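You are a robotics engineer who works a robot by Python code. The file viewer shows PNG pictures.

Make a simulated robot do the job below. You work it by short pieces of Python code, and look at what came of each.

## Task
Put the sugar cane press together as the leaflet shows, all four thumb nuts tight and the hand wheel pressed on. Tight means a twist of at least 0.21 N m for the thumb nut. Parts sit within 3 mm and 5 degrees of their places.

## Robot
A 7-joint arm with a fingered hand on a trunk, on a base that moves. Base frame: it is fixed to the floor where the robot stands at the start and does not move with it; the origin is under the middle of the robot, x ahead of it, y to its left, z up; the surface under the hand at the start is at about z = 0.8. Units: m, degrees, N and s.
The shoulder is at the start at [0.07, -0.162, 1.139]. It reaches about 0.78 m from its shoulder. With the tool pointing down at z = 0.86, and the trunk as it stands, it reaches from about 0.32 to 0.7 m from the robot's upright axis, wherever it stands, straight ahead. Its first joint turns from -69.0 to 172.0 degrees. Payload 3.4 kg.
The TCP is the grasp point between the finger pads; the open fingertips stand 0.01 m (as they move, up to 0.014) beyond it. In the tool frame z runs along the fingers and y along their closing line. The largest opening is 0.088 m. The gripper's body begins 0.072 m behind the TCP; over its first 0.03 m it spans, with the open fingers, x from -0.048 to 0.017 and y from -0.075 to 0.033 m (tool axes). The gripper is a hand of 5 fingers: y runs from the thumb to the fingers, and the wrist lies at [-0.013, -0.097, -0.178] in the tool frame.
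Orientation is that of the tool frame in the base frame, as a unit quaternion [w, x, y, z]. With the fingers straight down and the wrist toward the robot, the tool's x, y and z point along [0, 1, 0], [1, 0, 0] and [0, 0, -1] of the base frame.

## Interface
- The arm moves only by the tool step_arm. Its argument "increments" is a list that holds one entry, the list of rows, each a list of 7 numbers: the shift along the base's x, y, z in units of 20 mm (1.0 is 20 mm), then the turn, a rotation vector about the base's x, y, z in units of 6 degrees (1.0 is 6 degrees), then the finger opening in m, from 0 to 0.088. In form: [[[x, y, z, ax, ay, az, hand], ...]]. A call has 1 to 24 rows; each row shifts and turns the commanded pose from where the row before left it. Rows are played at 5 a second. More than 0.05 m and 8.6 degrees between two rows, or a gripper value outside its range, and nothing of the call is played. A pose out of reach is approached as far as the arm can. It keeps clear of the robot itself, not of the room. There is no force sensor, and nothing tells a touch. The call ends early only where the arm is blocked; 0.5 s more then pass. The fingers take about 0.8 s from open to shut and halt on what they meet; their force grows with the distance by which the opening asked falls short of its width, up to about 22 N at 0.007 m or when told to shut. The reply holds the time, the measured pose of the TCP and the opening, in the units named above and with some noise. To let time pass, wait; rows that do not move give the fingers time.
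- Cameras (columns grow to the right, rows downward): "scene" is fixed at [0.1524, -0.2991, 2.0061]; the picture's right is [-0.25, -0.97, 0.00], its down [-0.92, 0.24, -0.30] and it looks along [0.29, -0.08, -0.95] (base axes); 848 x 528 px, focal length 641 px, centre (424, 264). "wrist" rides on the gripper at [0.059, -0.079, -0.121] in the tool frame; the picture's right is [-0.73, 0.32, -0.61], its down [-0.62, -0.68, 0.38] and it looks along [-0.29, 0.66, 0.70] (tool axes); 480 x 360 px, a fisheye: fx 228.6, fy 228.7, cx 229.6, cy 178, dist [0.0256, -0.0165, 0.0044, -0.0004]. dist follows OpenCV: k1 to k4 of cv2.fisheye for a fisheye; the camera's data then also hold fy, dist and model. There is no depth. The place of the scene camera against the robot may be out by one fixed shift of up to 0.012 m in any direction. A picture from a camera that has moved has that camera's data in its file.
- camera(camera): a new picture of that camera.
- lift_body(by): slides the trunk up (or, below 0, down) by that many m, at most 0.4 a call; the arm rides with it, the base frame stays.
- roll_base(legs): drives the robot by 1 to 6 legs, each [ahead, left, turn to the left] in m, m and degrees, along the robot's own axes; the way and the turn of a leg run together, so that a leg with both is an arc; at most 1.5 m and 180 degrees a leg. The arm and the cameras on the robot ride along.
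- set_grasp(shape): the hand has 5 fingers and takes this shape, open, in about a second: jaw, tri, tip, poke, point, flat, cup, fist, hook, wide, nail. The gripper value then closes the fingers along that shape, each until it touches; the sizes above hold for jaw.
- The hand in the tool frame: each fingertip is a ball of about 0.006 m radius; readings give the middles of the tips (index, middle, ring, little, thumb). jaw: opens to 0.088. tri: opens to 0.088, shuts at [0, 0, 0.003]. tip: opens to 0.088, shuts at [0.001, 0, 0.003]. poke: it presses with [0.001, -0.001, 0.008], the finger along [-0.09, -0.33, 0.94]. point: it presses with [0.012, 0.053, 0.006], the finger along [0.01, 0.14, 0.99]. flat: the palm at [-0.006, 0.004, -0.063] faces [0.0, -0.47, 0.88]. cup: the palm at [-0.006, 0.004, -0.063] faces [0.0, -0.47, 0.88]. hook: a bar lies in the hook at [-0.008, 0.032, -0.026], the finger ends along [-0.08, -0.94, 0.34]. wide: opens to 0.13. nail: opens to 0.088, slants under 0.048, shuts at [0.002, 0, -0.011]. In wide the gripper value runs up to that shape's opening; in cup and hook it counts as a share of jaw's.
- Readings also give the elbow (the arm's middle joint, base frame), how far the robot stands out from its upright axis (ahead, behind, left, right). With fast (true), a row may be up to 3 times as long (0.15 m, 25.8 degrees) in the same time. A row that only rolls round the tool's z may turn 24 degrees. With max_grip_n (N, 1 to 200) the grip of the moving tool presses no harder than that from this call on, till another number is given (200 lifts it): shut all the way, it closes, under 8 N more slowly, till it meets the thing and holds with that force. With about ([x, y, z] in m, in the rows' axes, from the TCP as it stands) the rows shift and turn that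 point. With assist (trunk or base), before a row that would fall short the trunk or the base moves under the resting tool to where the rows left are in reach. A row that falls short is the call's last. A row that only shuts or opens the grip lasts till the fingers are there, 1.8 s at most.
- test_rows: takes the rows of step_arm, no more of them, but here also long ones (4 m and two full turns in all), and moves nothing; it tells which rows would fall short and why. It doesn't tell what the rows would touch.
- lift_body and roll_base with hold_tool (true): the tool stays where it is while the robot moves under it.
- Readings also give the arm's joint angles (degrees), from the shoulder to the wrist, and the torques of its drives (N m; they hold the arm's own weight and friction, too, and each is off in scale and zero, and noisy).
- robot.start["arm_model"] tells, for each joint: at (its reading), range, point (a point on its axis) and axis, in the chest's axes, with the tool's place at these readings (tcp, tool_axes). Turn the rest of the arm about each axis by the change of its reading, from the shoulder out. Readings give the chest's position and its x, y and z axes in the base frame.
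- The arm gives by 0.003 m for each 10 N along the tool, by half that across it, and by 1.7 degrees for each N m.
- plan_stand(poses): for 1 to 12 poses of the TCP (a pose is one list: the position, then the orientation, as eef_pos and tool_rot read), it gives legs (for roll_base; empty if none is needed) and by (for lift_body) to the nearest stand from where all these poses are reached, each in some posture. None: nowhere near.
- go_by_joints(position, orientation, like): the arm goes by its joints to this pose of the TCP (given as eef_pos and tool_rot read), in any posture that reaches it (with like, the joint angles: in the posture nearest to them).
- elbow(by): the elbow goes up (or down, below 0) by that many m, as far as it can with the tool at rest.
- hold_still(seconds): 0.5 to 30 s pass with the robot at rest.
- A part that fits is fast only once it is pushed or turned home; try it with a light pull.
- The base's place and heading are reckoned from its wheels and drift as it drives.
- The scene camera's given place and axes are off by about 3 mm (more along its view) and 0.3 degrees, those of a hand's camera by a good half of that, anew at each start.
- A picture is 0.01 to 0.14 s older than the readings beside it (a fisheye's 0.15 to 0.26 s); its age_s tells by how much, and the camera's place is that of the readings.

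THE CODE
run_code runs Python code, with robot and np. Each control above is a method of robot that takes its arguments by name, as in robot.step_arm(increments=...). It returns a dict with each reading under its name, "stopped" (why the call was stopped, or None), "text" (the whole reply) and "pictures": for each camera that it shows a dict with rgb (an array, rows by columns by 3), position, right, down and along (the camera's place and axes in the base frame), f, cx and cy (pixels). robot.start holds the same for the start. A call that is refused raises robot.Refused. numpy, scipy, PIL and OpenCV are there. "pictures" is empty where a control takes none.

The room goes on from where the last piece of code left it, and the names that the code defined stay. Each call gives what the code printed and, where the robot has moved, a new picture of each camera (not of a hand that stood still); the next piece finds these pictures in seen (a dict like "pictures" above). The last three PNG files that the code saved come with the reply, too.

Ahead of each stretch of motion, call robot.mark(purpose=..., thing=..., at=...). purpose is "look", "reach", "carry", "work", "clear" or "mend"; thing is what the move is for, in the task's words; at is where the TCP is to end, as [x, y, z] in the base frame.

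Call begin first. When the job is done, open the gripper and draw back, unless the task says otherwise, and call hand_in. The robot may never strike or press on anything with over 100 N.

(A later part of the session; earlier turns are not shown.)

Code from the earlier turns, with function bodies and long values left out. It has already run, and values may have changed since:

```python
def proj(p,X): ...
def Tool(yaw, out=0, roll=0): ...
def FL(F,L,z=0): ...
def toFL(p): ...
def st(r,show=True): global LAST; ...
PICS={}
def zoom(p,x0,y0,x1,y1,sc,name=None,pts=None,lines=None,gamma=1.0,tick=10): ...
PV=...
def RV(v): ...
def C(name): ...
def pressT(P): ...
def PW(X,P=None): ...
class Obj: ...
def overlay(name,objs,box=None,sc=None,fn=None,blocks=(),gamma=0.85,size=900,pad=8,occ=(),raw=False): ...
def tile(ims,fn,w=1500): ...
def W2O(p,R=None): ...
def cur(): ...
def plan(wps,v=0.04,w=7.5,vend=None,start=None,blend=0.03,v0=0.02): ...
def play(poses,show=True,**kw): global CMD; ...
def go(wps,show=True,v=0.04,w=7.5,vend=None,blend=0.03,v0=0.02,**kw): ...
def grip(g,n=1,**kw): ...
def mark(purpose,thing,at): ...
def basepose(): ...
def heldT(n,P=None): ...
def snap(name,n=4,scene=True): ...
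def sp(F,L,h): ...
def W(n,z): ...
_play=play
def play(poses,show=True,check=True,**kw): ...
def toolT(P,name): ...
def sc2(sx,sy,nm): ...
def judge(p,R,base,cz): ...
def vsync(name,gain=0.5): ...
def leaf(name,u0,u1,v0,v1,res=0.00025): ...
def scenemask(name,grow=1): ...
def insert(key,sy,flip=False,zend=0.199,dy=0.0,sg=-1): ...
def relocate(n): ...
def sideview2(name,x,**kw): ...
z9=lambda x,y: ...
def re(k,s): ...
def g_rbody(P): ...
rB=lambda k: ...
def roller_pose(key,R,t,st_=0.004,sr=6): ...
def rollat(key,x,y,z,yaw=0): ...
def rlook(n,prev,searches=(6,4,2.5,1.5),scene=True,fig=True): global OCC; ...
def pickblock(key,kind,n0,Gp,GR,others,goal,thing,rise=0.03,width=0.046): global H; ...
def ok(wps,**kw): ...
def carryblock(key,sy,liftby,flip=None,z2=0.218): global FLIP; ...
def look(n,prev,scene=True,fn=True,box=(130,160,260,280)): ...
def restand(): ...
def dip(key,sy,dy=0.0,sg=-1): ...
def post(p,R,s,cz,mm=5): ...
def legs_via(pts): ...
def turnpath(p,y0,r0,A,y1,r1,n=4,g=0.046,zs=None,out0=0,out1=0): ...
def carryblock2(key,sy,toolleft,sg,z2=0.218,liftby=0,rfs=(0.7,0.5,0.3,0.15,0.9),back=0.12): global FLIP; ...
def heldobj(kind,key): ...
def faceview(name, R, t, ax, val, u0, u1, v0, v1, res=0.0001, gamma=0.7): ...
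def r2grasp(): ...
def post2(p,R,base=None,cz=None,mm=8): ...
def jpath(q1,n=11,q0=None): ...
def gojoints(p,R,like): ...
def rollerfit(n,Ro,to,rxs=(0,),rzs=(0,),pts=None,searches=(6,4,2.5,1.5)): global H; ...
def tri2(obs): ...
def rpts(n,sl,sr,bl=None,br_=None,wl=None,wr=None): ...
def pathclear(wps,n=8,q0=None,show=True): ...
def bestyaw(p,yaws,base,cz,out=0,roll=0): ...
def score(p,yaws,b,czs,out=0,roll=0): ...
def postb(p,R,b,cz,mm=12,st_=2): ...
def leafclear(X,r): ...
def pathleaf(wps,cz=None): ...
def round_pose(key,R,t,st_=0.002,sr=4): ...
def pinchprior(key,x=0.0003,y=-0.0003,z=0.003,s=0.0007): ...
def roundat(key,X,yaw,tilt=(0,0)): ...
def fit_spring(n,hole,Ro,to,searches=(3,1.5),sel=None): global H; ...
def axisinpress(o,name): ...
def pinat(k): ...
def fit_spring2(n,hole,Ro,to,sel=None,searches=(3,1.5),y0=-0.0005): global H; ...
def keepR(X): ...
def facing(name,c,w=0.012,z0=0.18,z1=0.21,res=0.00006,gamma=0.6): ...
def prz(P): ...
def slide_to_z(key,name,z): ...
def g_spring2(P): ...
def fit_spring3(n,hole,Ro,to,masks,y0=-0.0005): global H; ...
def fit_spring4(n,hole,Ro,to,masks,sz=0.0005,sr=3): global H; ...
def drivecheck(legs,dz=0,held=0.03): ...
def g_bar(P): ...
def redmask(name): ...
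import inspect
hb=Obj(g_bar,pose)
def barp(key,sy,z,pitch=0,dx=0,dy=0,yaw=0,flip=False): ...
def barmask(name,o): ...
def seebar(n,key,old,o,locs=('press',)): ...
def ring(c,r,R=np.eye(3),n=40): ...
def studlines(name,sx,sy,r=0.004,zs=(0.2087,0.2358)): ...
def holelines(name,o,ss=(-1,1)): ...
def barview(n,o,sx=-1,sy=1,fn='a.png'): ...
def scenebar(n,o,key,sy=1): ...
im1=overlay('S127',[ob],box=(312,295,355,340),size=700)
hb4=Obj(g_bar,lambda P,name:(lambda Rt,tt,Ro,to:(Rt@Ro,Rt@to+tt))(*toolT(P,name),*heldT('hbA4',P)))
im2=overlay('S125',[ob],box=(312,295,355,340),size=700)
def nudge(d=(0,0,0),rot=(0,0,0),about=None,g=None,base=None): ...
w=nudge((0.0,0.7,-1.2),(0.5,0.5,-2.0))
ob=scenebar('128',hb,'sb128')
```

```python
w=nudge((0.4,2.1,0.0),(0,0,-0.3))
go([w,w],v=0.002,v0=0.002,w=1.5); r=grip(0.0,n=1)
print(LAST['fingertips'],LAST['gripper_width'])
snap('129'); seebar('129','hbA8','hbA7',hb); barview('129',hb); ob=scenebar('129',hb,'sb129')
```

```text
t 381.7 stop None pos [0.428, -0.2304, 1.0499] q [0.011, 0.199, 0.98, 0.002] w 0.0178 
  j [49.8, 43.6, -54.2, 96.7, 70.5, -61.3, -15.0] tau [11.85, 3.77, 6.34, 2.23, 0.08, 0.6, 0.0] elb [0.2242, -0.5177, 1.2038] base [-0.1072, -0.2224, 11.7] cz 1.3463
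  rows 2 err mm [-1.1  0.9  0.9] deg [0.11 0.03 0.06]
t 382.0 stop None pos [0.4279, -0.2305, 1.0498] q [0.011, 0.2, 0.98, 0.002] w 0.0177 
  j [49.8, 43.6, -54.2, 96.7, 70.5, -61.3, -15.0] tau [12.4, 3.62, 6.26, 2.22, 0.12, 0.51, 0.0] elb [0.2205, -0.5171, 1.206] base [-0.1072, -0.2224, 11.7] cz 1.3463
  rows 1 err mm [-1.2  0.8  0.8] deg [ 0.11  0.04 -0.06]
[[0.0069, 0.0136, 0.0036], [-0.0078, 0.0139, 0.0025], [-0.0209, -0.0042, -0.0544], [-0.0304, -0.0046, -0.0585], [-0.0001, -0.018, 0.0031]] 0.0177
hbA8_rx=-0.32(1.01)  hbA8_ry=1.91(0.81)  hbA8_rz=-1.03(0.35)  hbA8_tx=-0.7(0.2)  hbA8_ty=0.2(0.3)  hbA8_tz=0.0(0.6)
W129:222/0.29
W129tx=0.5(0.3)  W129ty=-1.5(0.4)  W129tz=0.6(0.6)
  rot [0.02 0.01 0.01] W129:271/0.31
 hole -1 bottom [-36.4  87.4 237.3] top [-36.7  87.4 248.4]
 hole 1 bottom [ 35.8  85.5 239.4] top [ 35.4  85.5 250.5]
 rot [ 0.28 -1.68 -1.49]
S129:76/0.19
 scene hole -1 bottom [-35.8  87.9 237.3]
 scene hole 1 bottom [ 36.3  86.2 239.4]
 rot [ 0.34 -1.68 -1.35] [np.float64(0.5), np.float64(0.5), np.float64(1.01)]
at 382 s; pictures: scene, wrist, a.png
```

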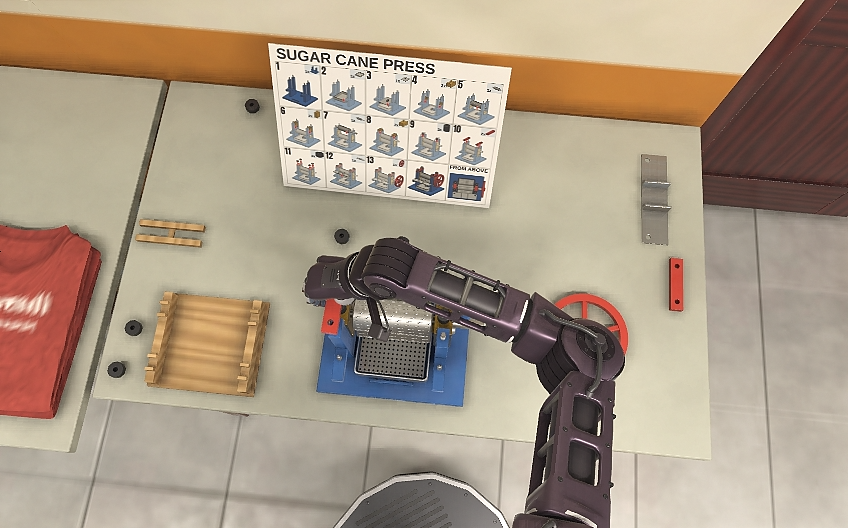

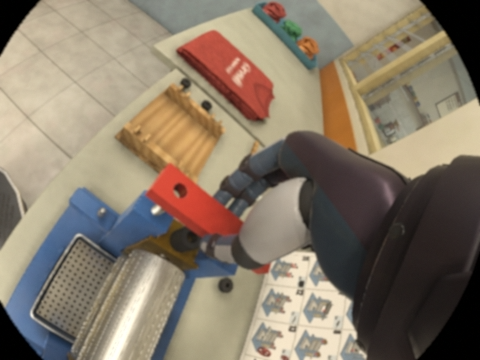

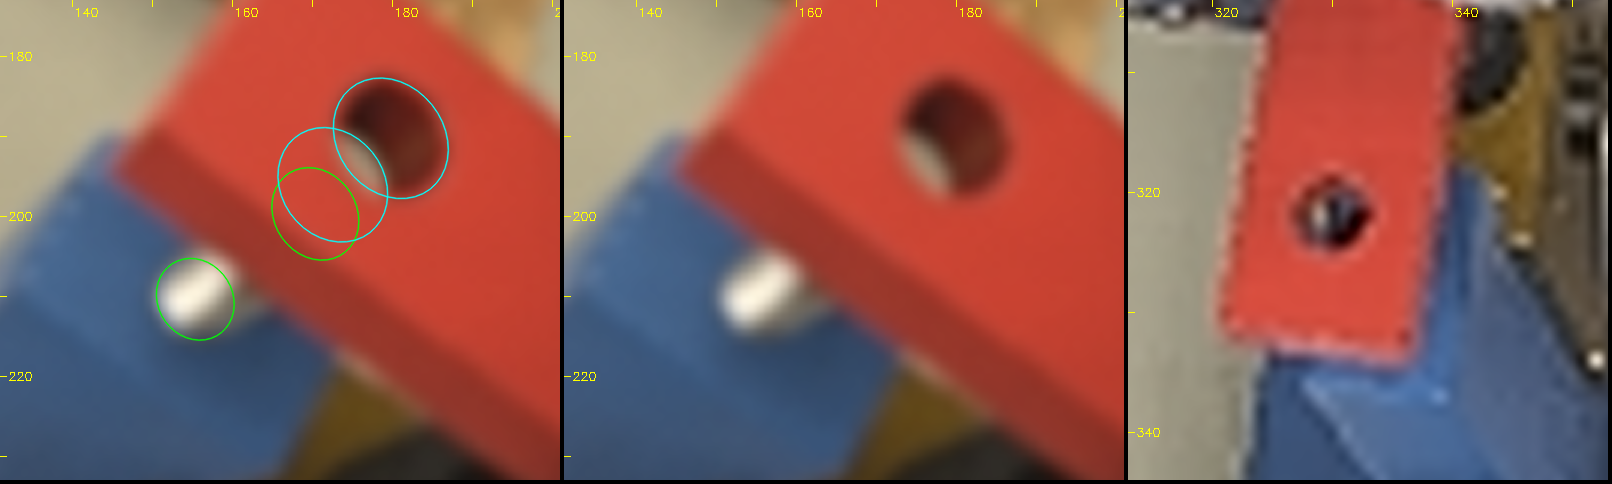

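```python
w1=nudge((0,-0.4,-1.6),(0,-1.3,0.4)); w2=nudge((0,-0.8,-2.2),(0,-1.5,0.9)); w3=nudge((0,-1.2,-2.8),(0,-1.5,1.3))
play([(*W2O(w[0],w[1]),0.0) for w in (w1,w2,w3,w3)])
print(LAST['fingertips'],LAST['gripper_width'])
snap('130'); seebar('130','hbA9','hbA8',hb); barview('130',hb); ob=scenebar('130',hb,'sb130')
```

```text
t 382.9 stop None pos [0.4264, -0.2315, 1.0474] q [0.023, 0.19, 0.982, -0.001] w 0.0176 
  j [49.6, 43.8, -54.5, 97.3, 69.6, -60.9, -15.9] tau [11.47, 3.17, 5.07, 2.1, 0.29, 0.17, -0.01] elb [0.2217, -0.5191, 1.2042] base [-0.1072, -0.2224, 11.7] cz 1.3463
  rows 4 err mm [-2.3  0.9  1.2] deg [ 0.03  0.16 -0.19]
[[0.0069, 0.0136, 0.0036], [-0.0078, 0.0139, 0.0025], [-0.0209, -0.0042, -0.0544], [-0.0304, -0.0046, -0.0585], [-0.0001, -0.0166, 0.0036]] 0.0176
hbA9_rx=0.23(1.00)  hbA9_ry=3.03(0.78)  hbA9_rz=-1.12(0.36)  hbA9_tx=-0.6(0.2)  hbA9_ty=0.1(0.3)  hbA9_tz=0.3(0.6)
W130:252/0.48
W130tx=0.6(0.3)  W130ty=-0.7(0.3)  W130tz=0.1(0.6)
  rot [ 0.04 -0.01 -0.03] W130:274/0.27
 hole -1 bottom [-36.9  87.3 237.3] top [-36.9  87.2 248.4]
 hole 1 bottom [ 35.3  85.4 237.5] top [ 35.2  85.3 248.6]
 rot [ 0.58 -0.14 -1.54]
S130:74/0.13
 scene hole -1 bottom [-36.4  87.4 237.3]
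 scene hole 1 bottom [ 35.8  86.  237.5]
 rot [ 0.63 -0.13 -1.14] [np.float64(0.5), np.float64(0.5), np.float64(1.0)]
at 383 s; pictures: scene, wrist, a.png
```

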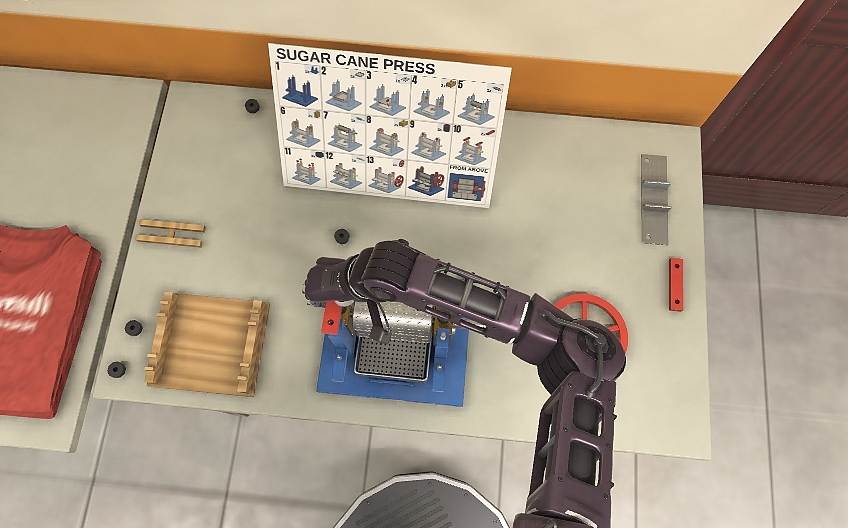

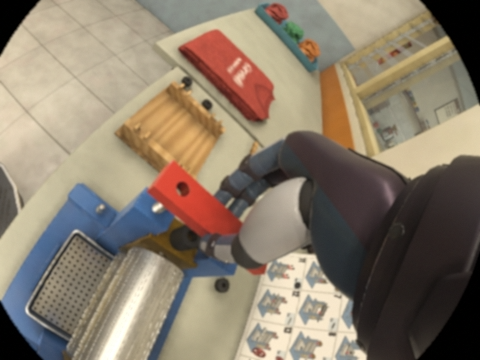

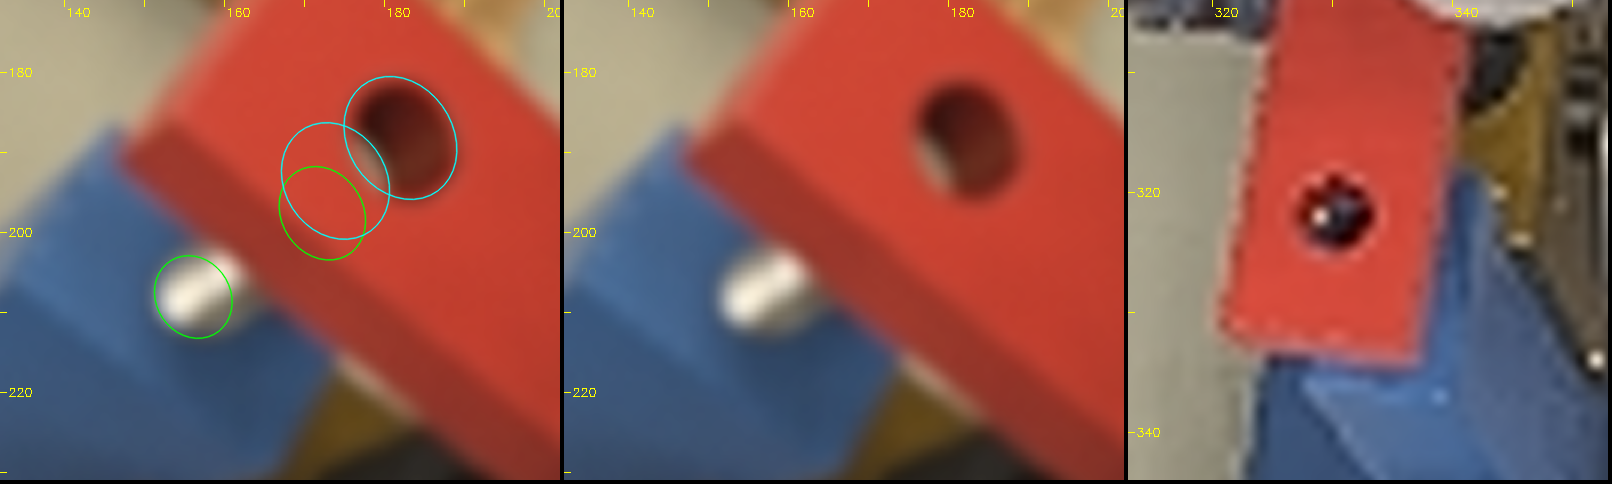

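```python
ws=[nudge((0.2*i,-0.3*i,-0.3*i),(0,-0.3*i,0.65*i)) for i in (1,2,3)]
play([(*W2O(w[0],w[1]),0.0) for w in ws+[ws[-1]]])
print(LAST['fingertips'],LAST['gripper_width'])
snap('131'); seebar('131','hbA10','hbA9',hb); barview('131',hb); ob=scenebar('131',hb,'sb131')
```

```text
t 384.0 stop None pos [0.4266, -0.2326, 1.0472] q [0.032, 0.174, 0.984, -0.001] w 0.0176 
  j [49.5, 44.2, -54.6, 97.3, 70.3, -60.6, -18.4] tau [12.75, 3.08, 6.1, 2.1, 0.08, 0.54, 0.01] elb [0.2198, -0.5197, 1.2045] base [-0.1072, -0.2224, 11.7] cz 1.3463
  rows 4 err mm [-2.3  0.9  1.9] deg [ 0.12 -0.01 -0.3 ]
[[0.0069, 0.0136, 0.0036], [-0.0078, 0.0139, 0.0025], [-0.0209, -0.0042, -0.0544], [-0.0304, -0.0046, -0.0585], [0.0007, -0.018, 0.0027]] 0.0176
hbA10_rx=0.10(0.99)  hbA10_ry=-2.11(0.79)  hbA10_rz=-0.10(0.34)  hbA10_tx=0.1(0.2)  hbA10_ty=-0.1(0.3)  hbA10_tz=-0.6(0.6)
W131:225/0.28
W131tx=0.5(0.3)  W131ty=-2.3(0.4)  W131tz=-0.2(0.6)
  rot [ 0.01  0.04 -0.  ] W131:247/0.23
 hole -1 bottom [-36.4  83.3 234.3] top [-37.1  83.1 245.4]
 hole 1 bottom [ 35.7  83.6 238.4] top [ 35.   83.4 249.5]
 rot [ 0.81 -3.26  0.24]
S131:115/0.57
 scene hole -1 bottom [-36.3  84.  234.2]
 scene hole 1 bottom [ 35.7  84.  238.5]
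 rot [ 1.01 -3.43 -0.01] [np.float64(0.49), np.float64(0.49), np.float64(0.9)]
at 384 s; pictures: scene, wrist, a.png
```

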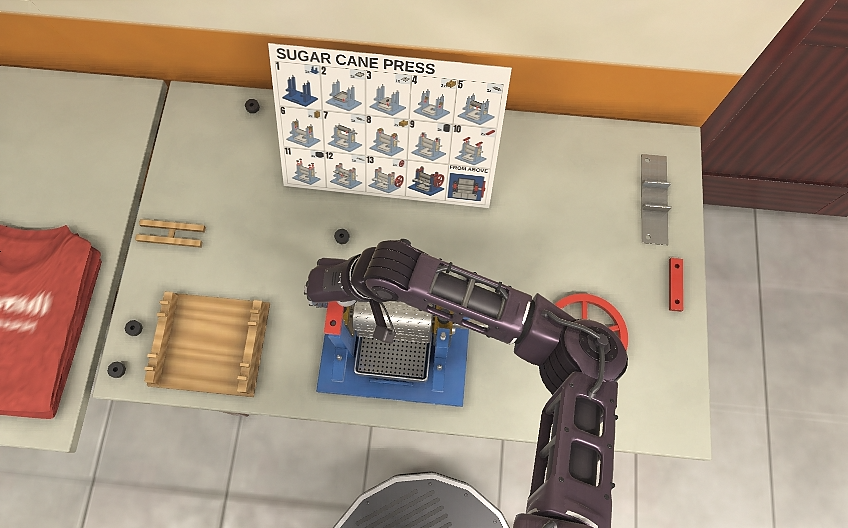

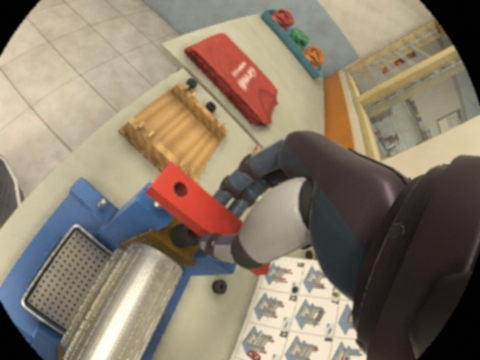

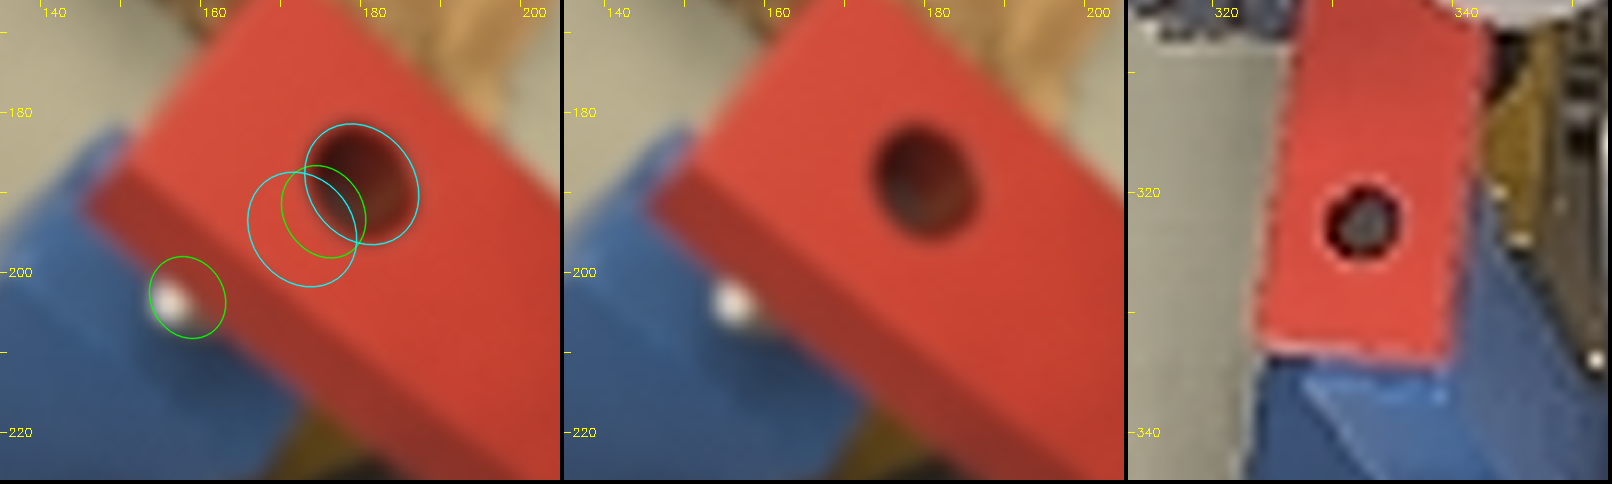

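```python
ws=[nudge((0.2,0.6,-0.2),(0,0.3,0.5)),nudge((0.3,0.7,-1.5),(0,1.2,0.6)),nudge((0.3,0.7,-3.2),(0,2.0,0.6)),nudge((0.3,0.7,-4.8),(0,2.5,0.6))]
play([(*W2O(w[0],w[1]),0.0) for w in ws+[ws[-1]]])
print(LAST['fingertips'],LAST['gripper_width'])
snap('132'); seebar('132','hbA11','hbA10',hb); barview('132',hb); ob=scenebar('132',hb,'sb132')
```

```text
t 385.1 stop None pos [0.4281, -0.2319, 1.0425] q [0.011, 0.168, 0.986, 0.002] w 0.0174 
  j [49.7, 43.3, -54.4, 94.4, 73.7, -61.2, -21.2] tau [12.16, 2.63, 6.15, 2.3, 0.22, 0.58, 0.03] elb [0.2232, -0.5165, 1.2045] base [-0.1072, -0.2224, 11.7] cz 1.3463
  rows 5 err mm [-1.4  1.   2. ] deg [-0.06 -0.02 -0.17]
[[0.0069, 0.0136, 0.0036], [-0.007, 0.0142, 0.0031], [-0.0209, -0.0042, -0.0544], [-0.0304, -0.0046, -0.0585], [-0.0004, -0.0174, 0.0029]] 0.0174
hbA11_rx=-0.02(0.99)  hbA11_ry=-0.75(0.80)  hbA11_rz=0.38(0.34)  hbA11_tx=0.4(0.2)  hbA11_ty=0.2(0.3)  hbA11_tz=-0.2(0.6)
W132:220/0.28
W132tx=2.0(0.3)  W132ty=-0.3(0.4)  W132tz=0.5(0.6)
  rot [ 0.02 -0.06  0.12] W132:235/0.61
 hole -1 bottom [-35.3  84.2 231.2] top [-35.6  84.1 242.3]
 hole 1 bottom [ 36.9  86.1 233.2] top [ 36.6  86.  244.3]
 rot [ 0.57 -1.61  1.52]
S132:107/0.47
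 scene hole -1 bottom [-35.4  84.2 231.2]
 scene hole 1 bottom [ 36.7  86.3 233.2]
 rot [ 0.77 -1.6   1.66] [np.float64(0.49), np.float64(0.5), np.float64(0.85)]
at 385 s; pictures: scene, wrist, a.png
```

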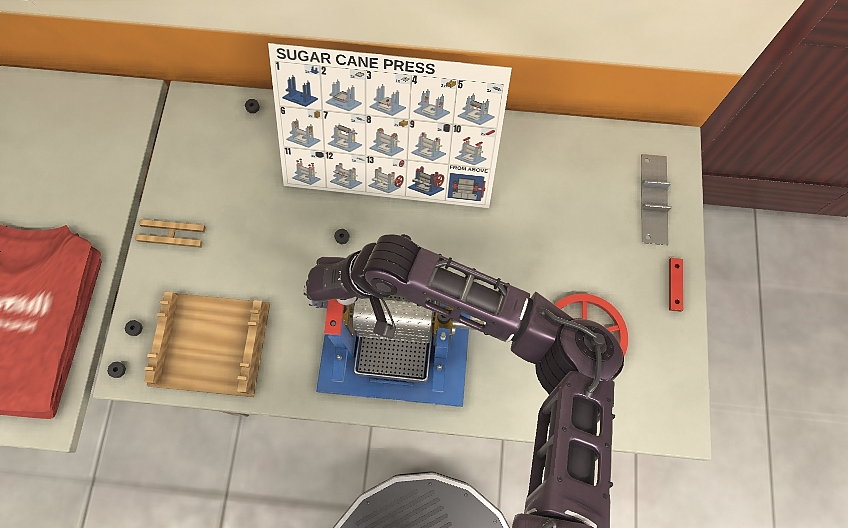

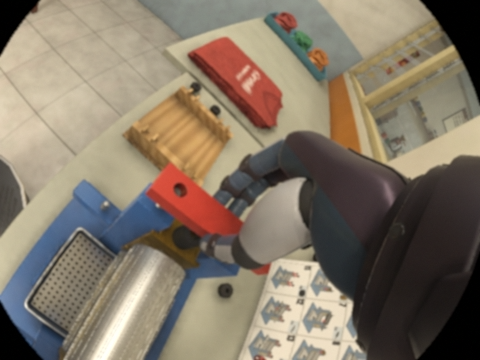

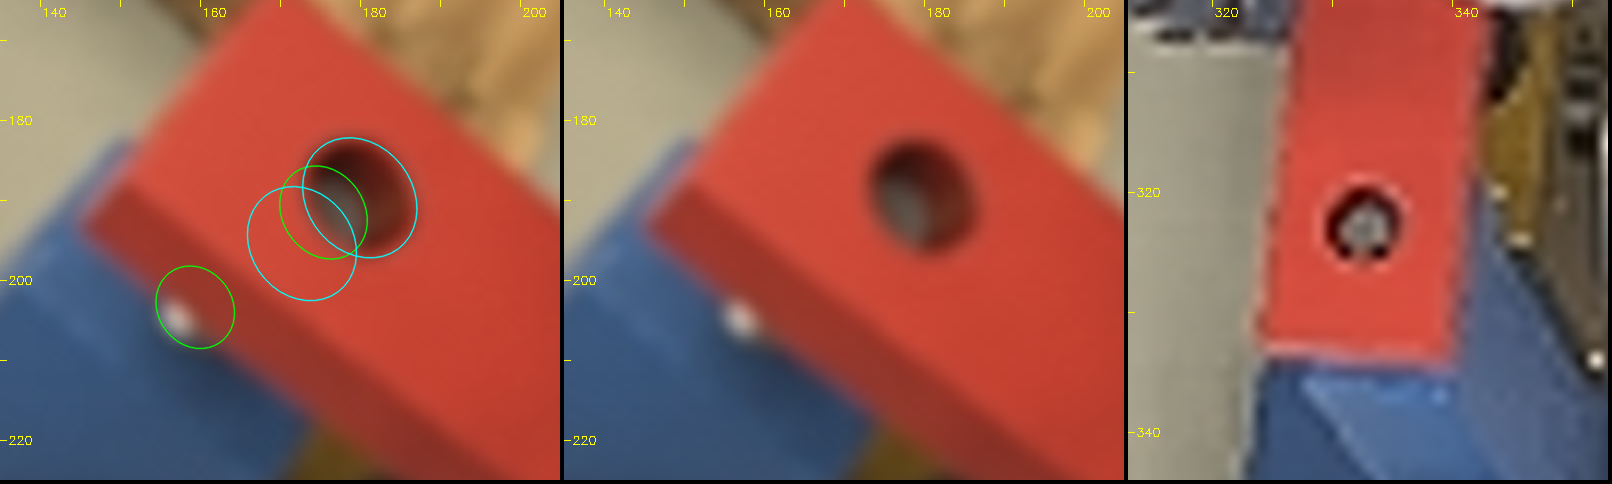

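```python
w1=nudge((-0.5,0,-4),(0,1.0,-1.2)); w2=nudge((-0.6,0,-22.0),(-0.4,1.4,-1.4))
go([w1,w2],v=0.005,v0=0.004,vend=0.003)
print(LAST['fingertips'],LAST['gripper_width'])
snap('133'); seebar('133','hbA12','hbA11',hb); barview('133',hb)
```

```text
t 386.7 stop None pos [0.427, -0.2307, 1.0216] q [0.0, 0.181, 0.984, 0.002] w 0.0178 
  j [47.8, 42.3, -54.9, 92.1, 73.0, -59.3, -21.3] tau [10.95, 3.43, 5.23, 2.02, 0.16, 0.52, -0.01] elb [0.2205, -0.5123, 1.1948] base [-0.1072, -0.2224, 11.7] cz 1.3463
  rows 5 err mm [-1.9  2.   3.1] deg [ 0.03 -0.23 -0.28]
[[0.0069, 0.0136, 0.0036], [-0.007, 0.0142, 0.0031], [-0.0209, -0.0042, -0.0544], [-0.0304, -0.0046, -0.0585], [-0.0012, -0.0175, 0.0031]] 0.0178
hbA12_rx=-0.61(1.05)  hbA12_ry=-0.22(0.85)  hbA12_rz=1.56(0.36)  hbA12_tx=0.5(0.2)  hbA12_ty=0.0(0.3)  hbA12_tz=0.1(0.6)
W133:198/0.25
W133tx=-0.2(0.3)  W133ty=-1.2(0.4)  W133tz=-0.5(0.6)
  rot [0.06 0.01 0.  ] W133:271/0.32
 hole -1 bottom [-37.1  83.6 209.5] top [-37.2  83.7 220.6]
 hole 1 bottom [ 35.1  85.6 210.2] top [ 35.   85.7 221.3]
 rot [-0.31 -0.49  1.55]
at 387 s; pictures: scene, wrist, a.png
```

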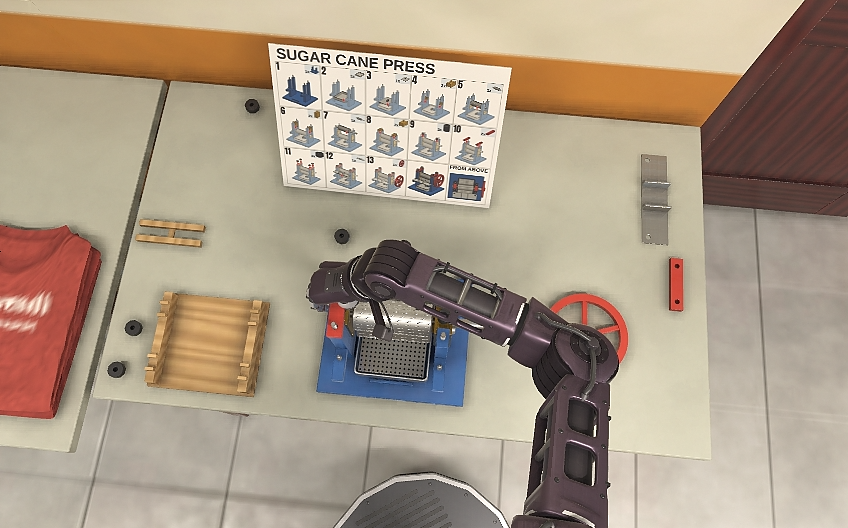

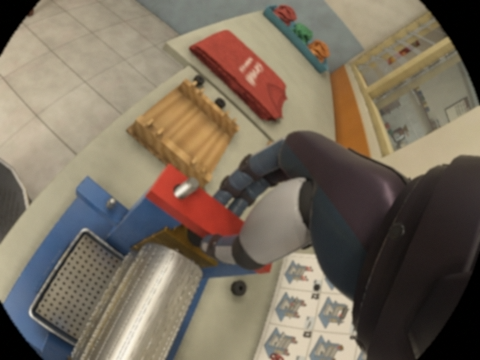

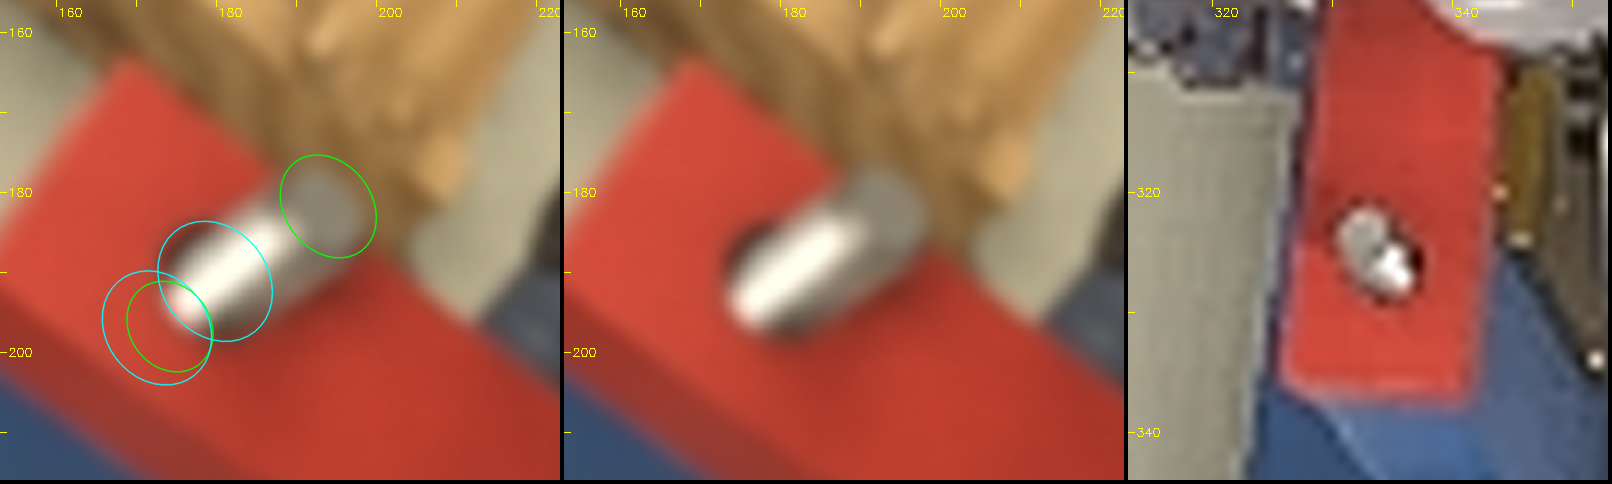

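```python
pB=W('bB',0.011); pR=PW([0,-0.085,0.218]); pRh=PW([0,-0.085,0.27])
for F,L,h in [(-0.026,-0.45,12),(0,-0.5,12),(0,-0.5,0),(0,-0.5,-10),(0,-0.55,12),(0,-0.55,0),(0,-0.55,25),(0,-0.5,25),(0,-0.45,0),(0,-0.45,-12),(-0.03,-0.6,12),(-0.03,-0.6,25),(0.02,-0.5,-20),(0.02,-0.45,-25)]:
    b=sp(F,L,h); print((F,L,h),[(cz,judge(pB,Tool(68.8),b,cz),judge(pR,Tool(69.8),b,cz),judge(pRh,Tool(69.8),b,cz)) for cz in (1.28,1.345)])
```

```text
(-0.026, -0.45, 12) [(1.28, None, (39, 72, 72), (36, 120, 120)), (1.345, None, (45, 72, 72), (40, 120, 120))]
(0, -0.5, 12) [(1.28, None, (42, 72, 72), (39, 120, 120)), (1.345, None, (42, 72, 72), (41, 120, 120))]
(0, -0.5, 0) [(1.28, None, (39, 72, 72), (38, 120, 120)), (1.345, None, (38, 72, 72), (39, 120, 120))]
(0, -0.5, -10) [(1.28, None, (25, 72, 72), (26, 120, 120)), (1.345, None, (23, 72, 72), (25, 120, 120))]
(0, -0.55, 12) [(1.28, None, (40, 72, 72), (37, 120, 120)), (1.345, None, (45, 72, 72), (41, 120, 120))]
(0, -0.55, 0) [(1.28, None, (30, 72, 72), (31, 120, 120)), (1.345, None, (28, 72, 72), (30, 120, 120))]
(0, -0.55, 25) [(1.28, None, (41, 72, 72), (37, 120, 120)), (1.345, None, (46, 72, 72), (42, 120, 120))]
(0, -0.5, 25) [(1.28, None, (41, 72, 72), (39, 120, 120)), (1.345, None, (43, 72, 72), (41, 120, 120))]
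(0, -0.45, 0) [(1.28, None, (39, 72, 72), (38, 120, 120)), (1.345, None, (44, 72, 72), (40, 120, 120))]
(0, -0.45, -12) [(1.28, None, (32, 72, 72), (32, 120, 120)), (1.345, None, (30, 72, 72), (32, 120, 120))]
(-0.03, -0.6, 12) [(1.28, None, (36, 72, 72), (36, 120, 120)), (1.345, None, (33, 72, 72), (36, 120, 120))]
(-0.03, -0.6, 25) [(1.28, None, (39, 72, 72), (38, 120, 120)), (1.345, None, (45, 72, 72), (40, 120, 120))]
(0.02, -0.5, -20) [(1.28, None, None, None), (1.345, None, None, None)]
(0.02, -0.45, -25) [(1.28, None, None, None), (1.345, None, None, None)]
at 387 s; pictures: none, as the robot has not moved
```

```python
res=[]
for F in (0,0.03):
  for L in (-0.3,-0.4,-0.5,-0.6,-0.7,-0.8):
    for h in (-20,0,20,40,60):
      b=sp(F,L,h)
      for cz in (1.2,1.3):
        for yaw in (68.8,-111.2):
          for roll in (0,15,-15):
            r=judge(pB,Tool(yaw,0,roll),b,cz)
            if r and r[0]>8:
                r2=judge(pR,Tool(yaw+1,0,roll),b,cz+0.04)
                res.append((min(r[0],r2[0] if r2 else -1),F,L,h,cz,yaw,roll,r,r2))
res.sort(key=lambda r:-r[0])
for r in res[:25]: print(r)
print(len(res))
```

```text
(43, 0, -0.7, 40, 1.3, 68.8, -15, (43, 87, 87), (43, 71, 71))
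(39, 0.03, -0.7, 40, 1.3, 68.8, -15, (42, 87, 87), (39, 71, 71))
(38, 0.03, -0.6, 20, 1.3, 68.8, -15, (42, 87, 87), (38, 71, 71))
(37, 0, -0.6, 20, 1.3, 68.8, -15, (37, 87, 87), (42, 71, 71))
(37, 0.03, -0.6, 20, 1.2, 68.8, -15, (45, 87, 87), (37, 71, 71))
(37, 0.03, -0.8, 40, 1.2, 68.8, -15, (55, 87, 87), (37, 71, 71))
(36, 0, -0.6, 20, 1.2, 68.8, -15, (40, 87, 87), (36, 71, 71))
(36, 0, -0.8, 40, 1.2, 68.8, -15, (54, 87, 87), (36, 71, 71))
(35, 0.03, -0.5, 0, 1.2, 68.8, -15, (35, 87, 87), (36, 71, 71))
(34, 0, -0.8, 60, 1.3, 68.8, -15, (34, 87, 87), (46, 71, 71))
(34, 0.03, -0.8, 60, 1.3, 68.8, 0, (34, 88, 88), (45, 72, 72))
(33, 0, -0.6, 40, 1.3, 68.8, -15, (33, 87, 87), (41, 71, 71))
(33, 0, -0.7, 40, 1.2, 68.8, -15, (33, 87, 87), (35, 71, 71))
(33, 0.03, -0.6, 40, 1.3, 68.8, -15, (33, 87, 87), (37, 71, 71))
(33, 0.03, -0.8, 40, 1.3, 68.8, -15, (60, 87, 87), (33, 71, 71))
(32, 0.03, -0.7, 20, 1.2, 68.8, -15, (56, 87, 87), (32, 71, 71))
(32, 0.03, -0.7, 40, 1.3, 68.8, 0, (32, 88, 88), (46, 72, 72))
(31, 0, -0.7, 20, 1.2, 68.8, -15, (49, 87, 87), (31, 71, 71))
(31, 0.03, -0.7, 20, 1.2, 68.8, 0, (36, 88, 88), (31, 72, 72))
(31, 0.03, -0.8, 60, 1.2, 68.8, 0, (31, 88, 88), (39, 72, 72))
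(30, 0, -0.7, 40, 1.2, 68.8, 0, (30, 88, 88), (39, 72, 72))
(29, 0, -0.5, 0, 1.2, 68.8, -15, (29, 87, 87), (39, 71, 71))
(29, 0.03, -0.5, 20, 1.2, 68.8, -15, (32, 87, 87), (29, 71, 71))
(29, 0.03, -0.5, 20, 1.3, 68.8, -15, (29, 87, 87), (35, 71, 71))
(29, 0.03, -0.7, 20, 1.3, 68.8, -15, (51, 87, 87), (29, 71, 71))
208
at 387 s; pictures: none, as the robot has not moved
```

```python
res=[]
for F in (0.0,0.025):
  for L in (-0.55,-0.6,-0.65,-0.7):
    for h in (10,20,30,40):
      b=sp(F,L,h)
      for cz in (1.22,1.26,1.3,1.345):
        r=judge(pB,Tool(68.8),b,cz); r1=judge(pB+[0,0,0.06],Tool(68.8),b,cz)
        if r and r1 and r[0]>8:
            r2=judge(pR,Tool(69.8),b,cz); r3=judge(pRh,Tool(69.8),b,cz)
            res.append((min(r[0],r1[0],r2[0] if r2 else -1,r3[0] if r3 else -1),F,L,h,cz,r,r2))
res.sort(key=lambda r:-r[0])
for r in res[:25]: print(r)
print(toFL(basepose()[:2]+(0,)) if isinstance(basepose(),tuple) else basepose())
```

```text
(35, 0.025, -0.7, 30, 1.22, (37, 88, 88), (36, 72, 72))
(34, 0.025, -0.7, 30, 1.26, (34, 88, 88), (40, 72, 72))
(32, 0.025, -0.65, 20, 1.26, (32, 88, 88), (39, 72, 72))
(32, 0.025, -0.65, 30, 1.26, (32, 88, 88), (40, 72, 72))
(32, 0.025, -0.7, 30, 1.3, (32, 88, 88), (43, 72, 72))
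(31, 0.025, -0.65, 20, 1.22, (31, 88, 88), (39, 72, 72))
(31, 0.025, -0.65, 30, 1.22, (31, 88, 88), (39, 72, 72))
(31, 0.025, -0.7, 40, 1.26, (34, 88, 88), (40, 72, 72))
(31, 0.025, -0.7, 40, 1.3, (31, 88, 88), (43, 72, 72))
(30, 0.0, -0.7, 30, 1.22, (31, 88, 88), (36, 72, 72))
(30, 0.0, -0.7, 30, 1.26, (30, 88, 88), (39, 72, 72))
(30, 0.0, -0.7, 40, 1.26, (30, 88, 88), (40, 72, 72))
(30, 0.025, -0.7, 20, 1.22, (36, 88, 88), (31, 72, 72))
(30, 0.025, -0.7, 20, 1.26, (34, 88, 88), (30, 72, 72))
(28, 0.0, -0.7, 20, 1.22, (32, 88, 88), (28, 72, 72))
(28, 0.025, -0.6, 20, 1.22, (28, 88, 88), (37, 72, 72))
(28, 0.025, -0.65, 20, 1.3, (28, 88, 88), (41, 72, 72))
(28, 0.025, -0.65, 30, 1.3, (28, 88, 88), (40, 72, 72))
(28, 0.025, -0.7, 20, 1.3, (33, 88, 88), (28, 72, 72))
(27, 0.0, -0.65, 20, 1.22, (27, 88, 88), (38, 72, 72))
(27, 0.0, -0.65, 30, 1.22, (27, 88, 88), (38, 72, 72))
(27, 0.0, -0.7, 20, 1.26, (29, 88, 88), (27, 72, 72))
(27, 0.025, -0.6, 10, 1.22, (27, 88, 88), (37, 72, 72))
(27, 0.025, -0.6, 20, 1.26, (27, 88, 88), (40, 72, 72))
(27, 0.025, -0.65, 40, 1.3, (27, 88, 88), (42, 72, 72))
[-0.0256 -0.2493  0.    ]
at 387 s; pictures: none, as the robot has not moved
```

```python
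for L,h in[(-0.7,30),(-0.7,35),(-0.68,28),(-0.72,35)]:
    b=sp(0.02,L,h); print(L,h,[judge(p,Tool(69),b,1.345) for p in (pB,pB+[0,0,0.06],pB+[0,0,0.2],pR,pRh)])
p,R=cur(); up=PW([0,0.07,0.29]); mark('clear','red bar',up)
grip(0.038,n=1,max_grip_n=200)
wps=[(p+[0,0,0.03],R,0.038),(up,Tool(69),0.04)]
print(ok(wps)); go(wps,v=0.025,v0=0.008)
snap('134'); 
lg,Fm=legs_via([(0.02,-0.70,32)]); drivecheck(lg)
```

```text
-0.7 30 [None, (34, 148, 148), (34, 288, 288), (43, 72, 72), (43, 120, 120)]
-0.7 35 [None, (32, 148, 148), (30, 288, 288), (45, 72, 72), (41, 120, 120)]
-0.68 28 [None, (32, 148, 148), (33, 288, 288), (43, 72, 72), (43, 120, 120)]
-0.72 35 [None, (33, 148, 148), (34, 288, 288), (44, 72, 72), (40, 120, 120)]
t 388.2 stop None pos [0.4255, -0.2301, 1.0214] q [0.0, 0.18, 0.984, 0.002] w 0.038 
  j [47.7, 42.4, -54.8, 92.3, 72.9, -59.2, -21.3] tau [11.64, 3.5, 5.4, 2.27, 0.04, 0.39, -0.01] elb [0.2153, -0.5144, 1.1904] base [-0.1072, -0.2224, 11.7] cz 1.3463
  rows 1 err mm [-3.4  2.6  2.9] deg [ 0.03 -0.23 -0.17]
(True, 'every row is in reach')
t 389.6 stop None pos [0.4219, -0.2494, 1.0927] q [0.002, 0.192, 0.981, -0.002] w 0.0394 
  j [54.0, 48.0, -52.9, 100.7, 76.8, -66.3, -14.5] tau [11.15, 3.17, 5.78, 1.29, 0.08, 0.37, -0.04] elb [0.2225, -0.5341, 1.2263] base [-0.1072, -0.2224, 11.7] cz 1.346
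  rows 4 err mm [-1.3 -0.6  1. ] deg [-0.27 -0.18 -0.21]
legs [[-0.272, -0.365, 19.366]] max F 0.02
  press [47, 68, 41, 28, 33, 54, 84, 117] leaflet [45, 47, 49, 51, 52, 53, 60, 80] end [ 0.439 -0.377  1.095]
at 390 s; pictures: scene, wrist
```

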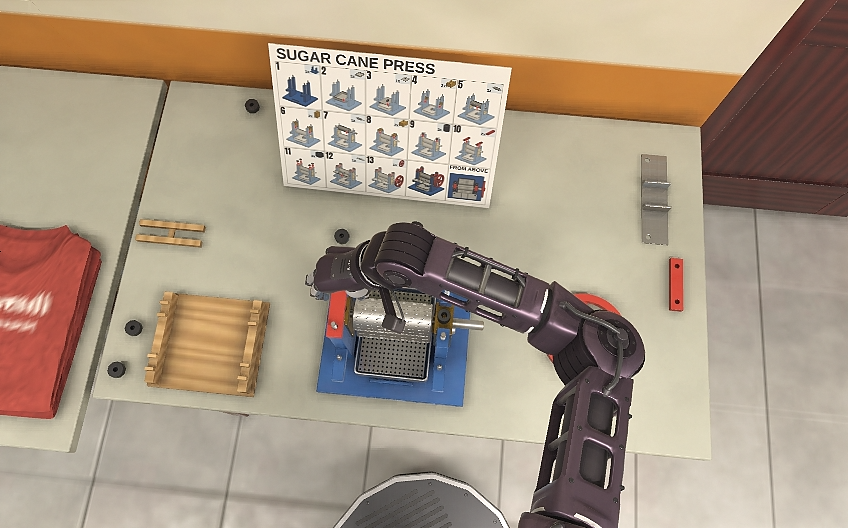

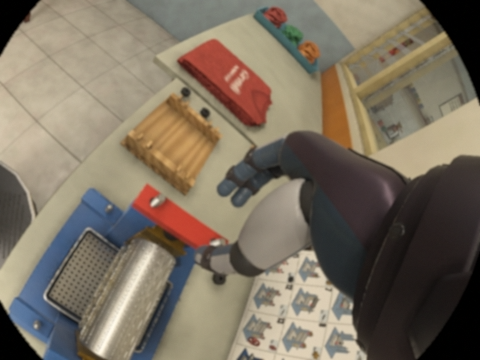

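```python
def floorpt(F,L,z=0): return np.r_[FL(F,L)[:2],z]
cands=[]
for n in PICS:
    if n[0]!='W': continue
    c=C(n); X=floorpt(-0.05,-0.9); d=X-c['position']
    if d@c['along']/np.linalg.norm(d)<0.45: continue
    u=proj(c,X)
    if 10<u[0]<470 and 10<u[1]<350 and not ('mask' in PICS[n] and PICS[n]['mask'][int(u[1]),int(u[0])]): cands.append((n,u.round()))
print(cands)
cir=np.array([floorpt(0.02+0.27*np.cos(a),-0.7+0.27*np.sin(a)) for a in np.linspace(0,6.3,40)])
ims=[zoom(PICS[n],0,0,480,360,1.2,lines=[proj(C(n),cir)]) for n,u in cands[-5:]]+[zoom(PICS['S134'],400,300,848,528,1.3,lines=[proj(C('S134'),cir)])]
tile(ims,'a.png',1800)
```

```text
[('W17', array([306., 314.])), ('W18', array([313., 313.])), ('W19', array([291., 315.])), ('W20', array([291., 314.])), ('W25', array([204., 203.])), ('W26', array([200., 197.])), ('W27', array([192., 193.])), ('W28', array([193., 193.])), ('W29', array([228., 205.])), ('W30', array([230., 205.])), ('W32', array([222., 207.])), ('W36', array([174., 211.])), ('W37', array([187., 213.])), ('W38', array([189., 212.])), ('W39', array([189., 212.])), ('W52', array([196., 188.])), ('W53', array([195., 189.])), ('W54', array([197., 189.])), ('W55', array([188., 185.])), ('W56', array([181., 178.])), ('W57', array([181., 177.])), ('W58', array([171., 179.])), ('W59', array([ 36., 195.])), ('W80', array([253., 317.])), ('W81', array([259., 317.])), ('W82', array([254., 316.])), ('W83', array([205., 196.])), ('W84', array([202., 199.])), ('W85', array([188., 189.])), ('W86', array([188., 189.])), ('W87', array([182., 279.])), ('W100', array([212., 210.])), ('W101', array([206., 207.])), ('W103', array([215., 219.])), ('W104', array([202., 215.])), ('W105', array([202., 215.])), ('W106', array([189., 218.])), ('W107', array([190., 218.]))]
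at 390 s; pictures: a.png
```

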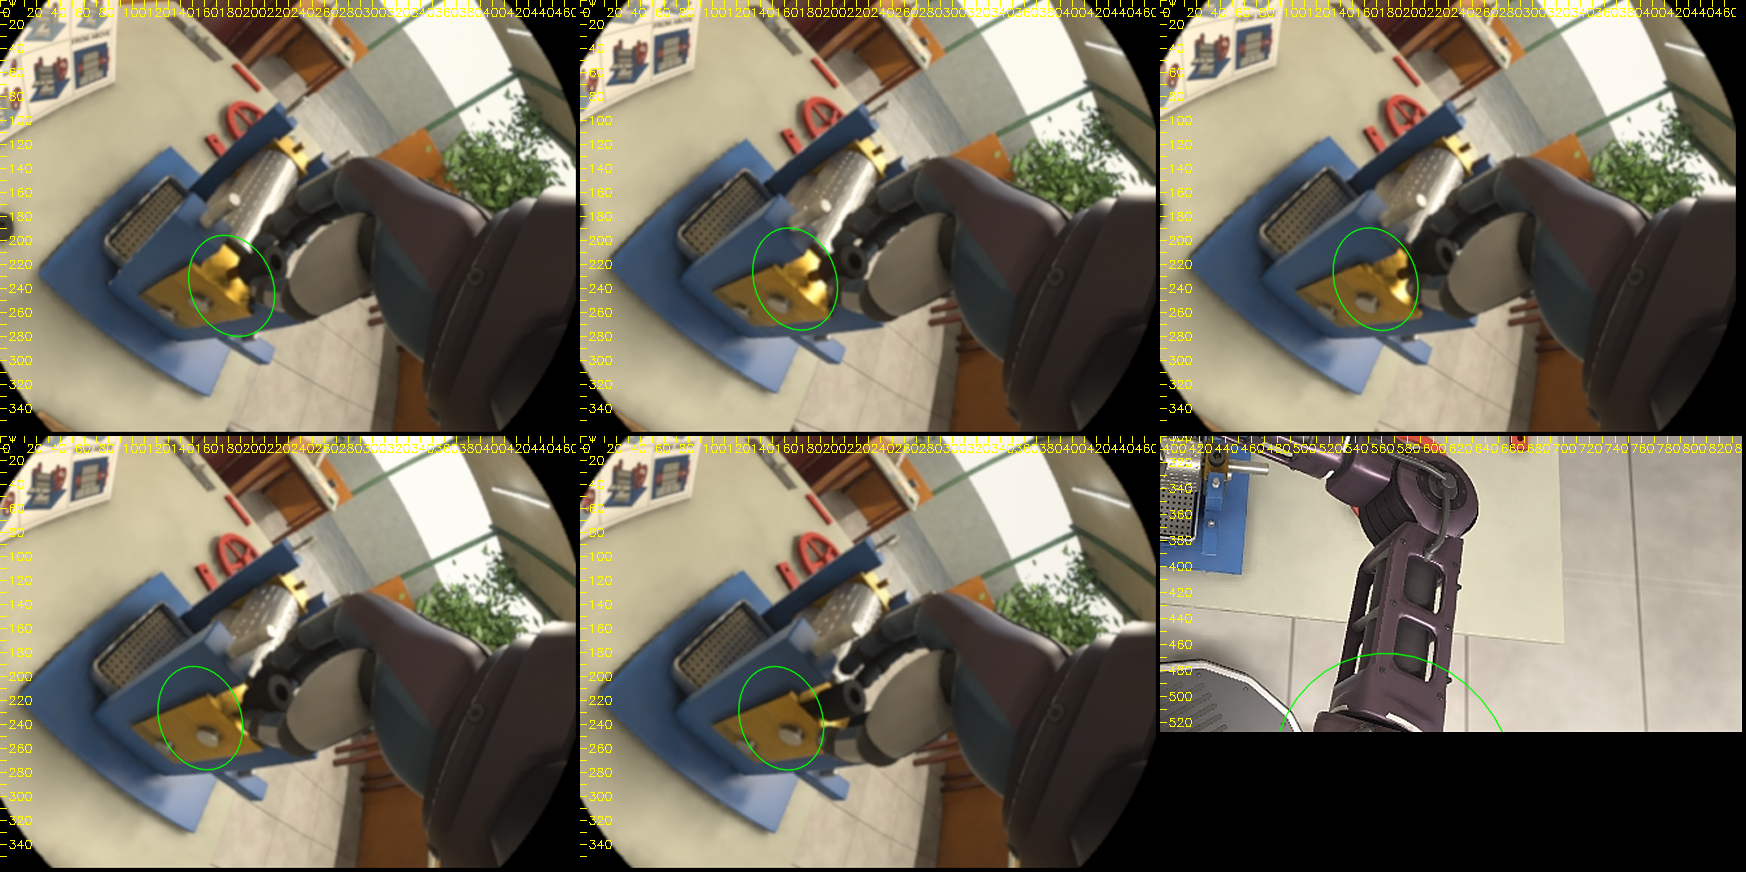

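```python
ims=[zoom(PICS[n],0,0,480,360,1.8,lines=[proj(C(n),cir)],tick=0) for n in ('W87','W59','W80','W17')]
tile(ims,'a.png',1800)
```

```text
at 390 s; pictures: a.png
```

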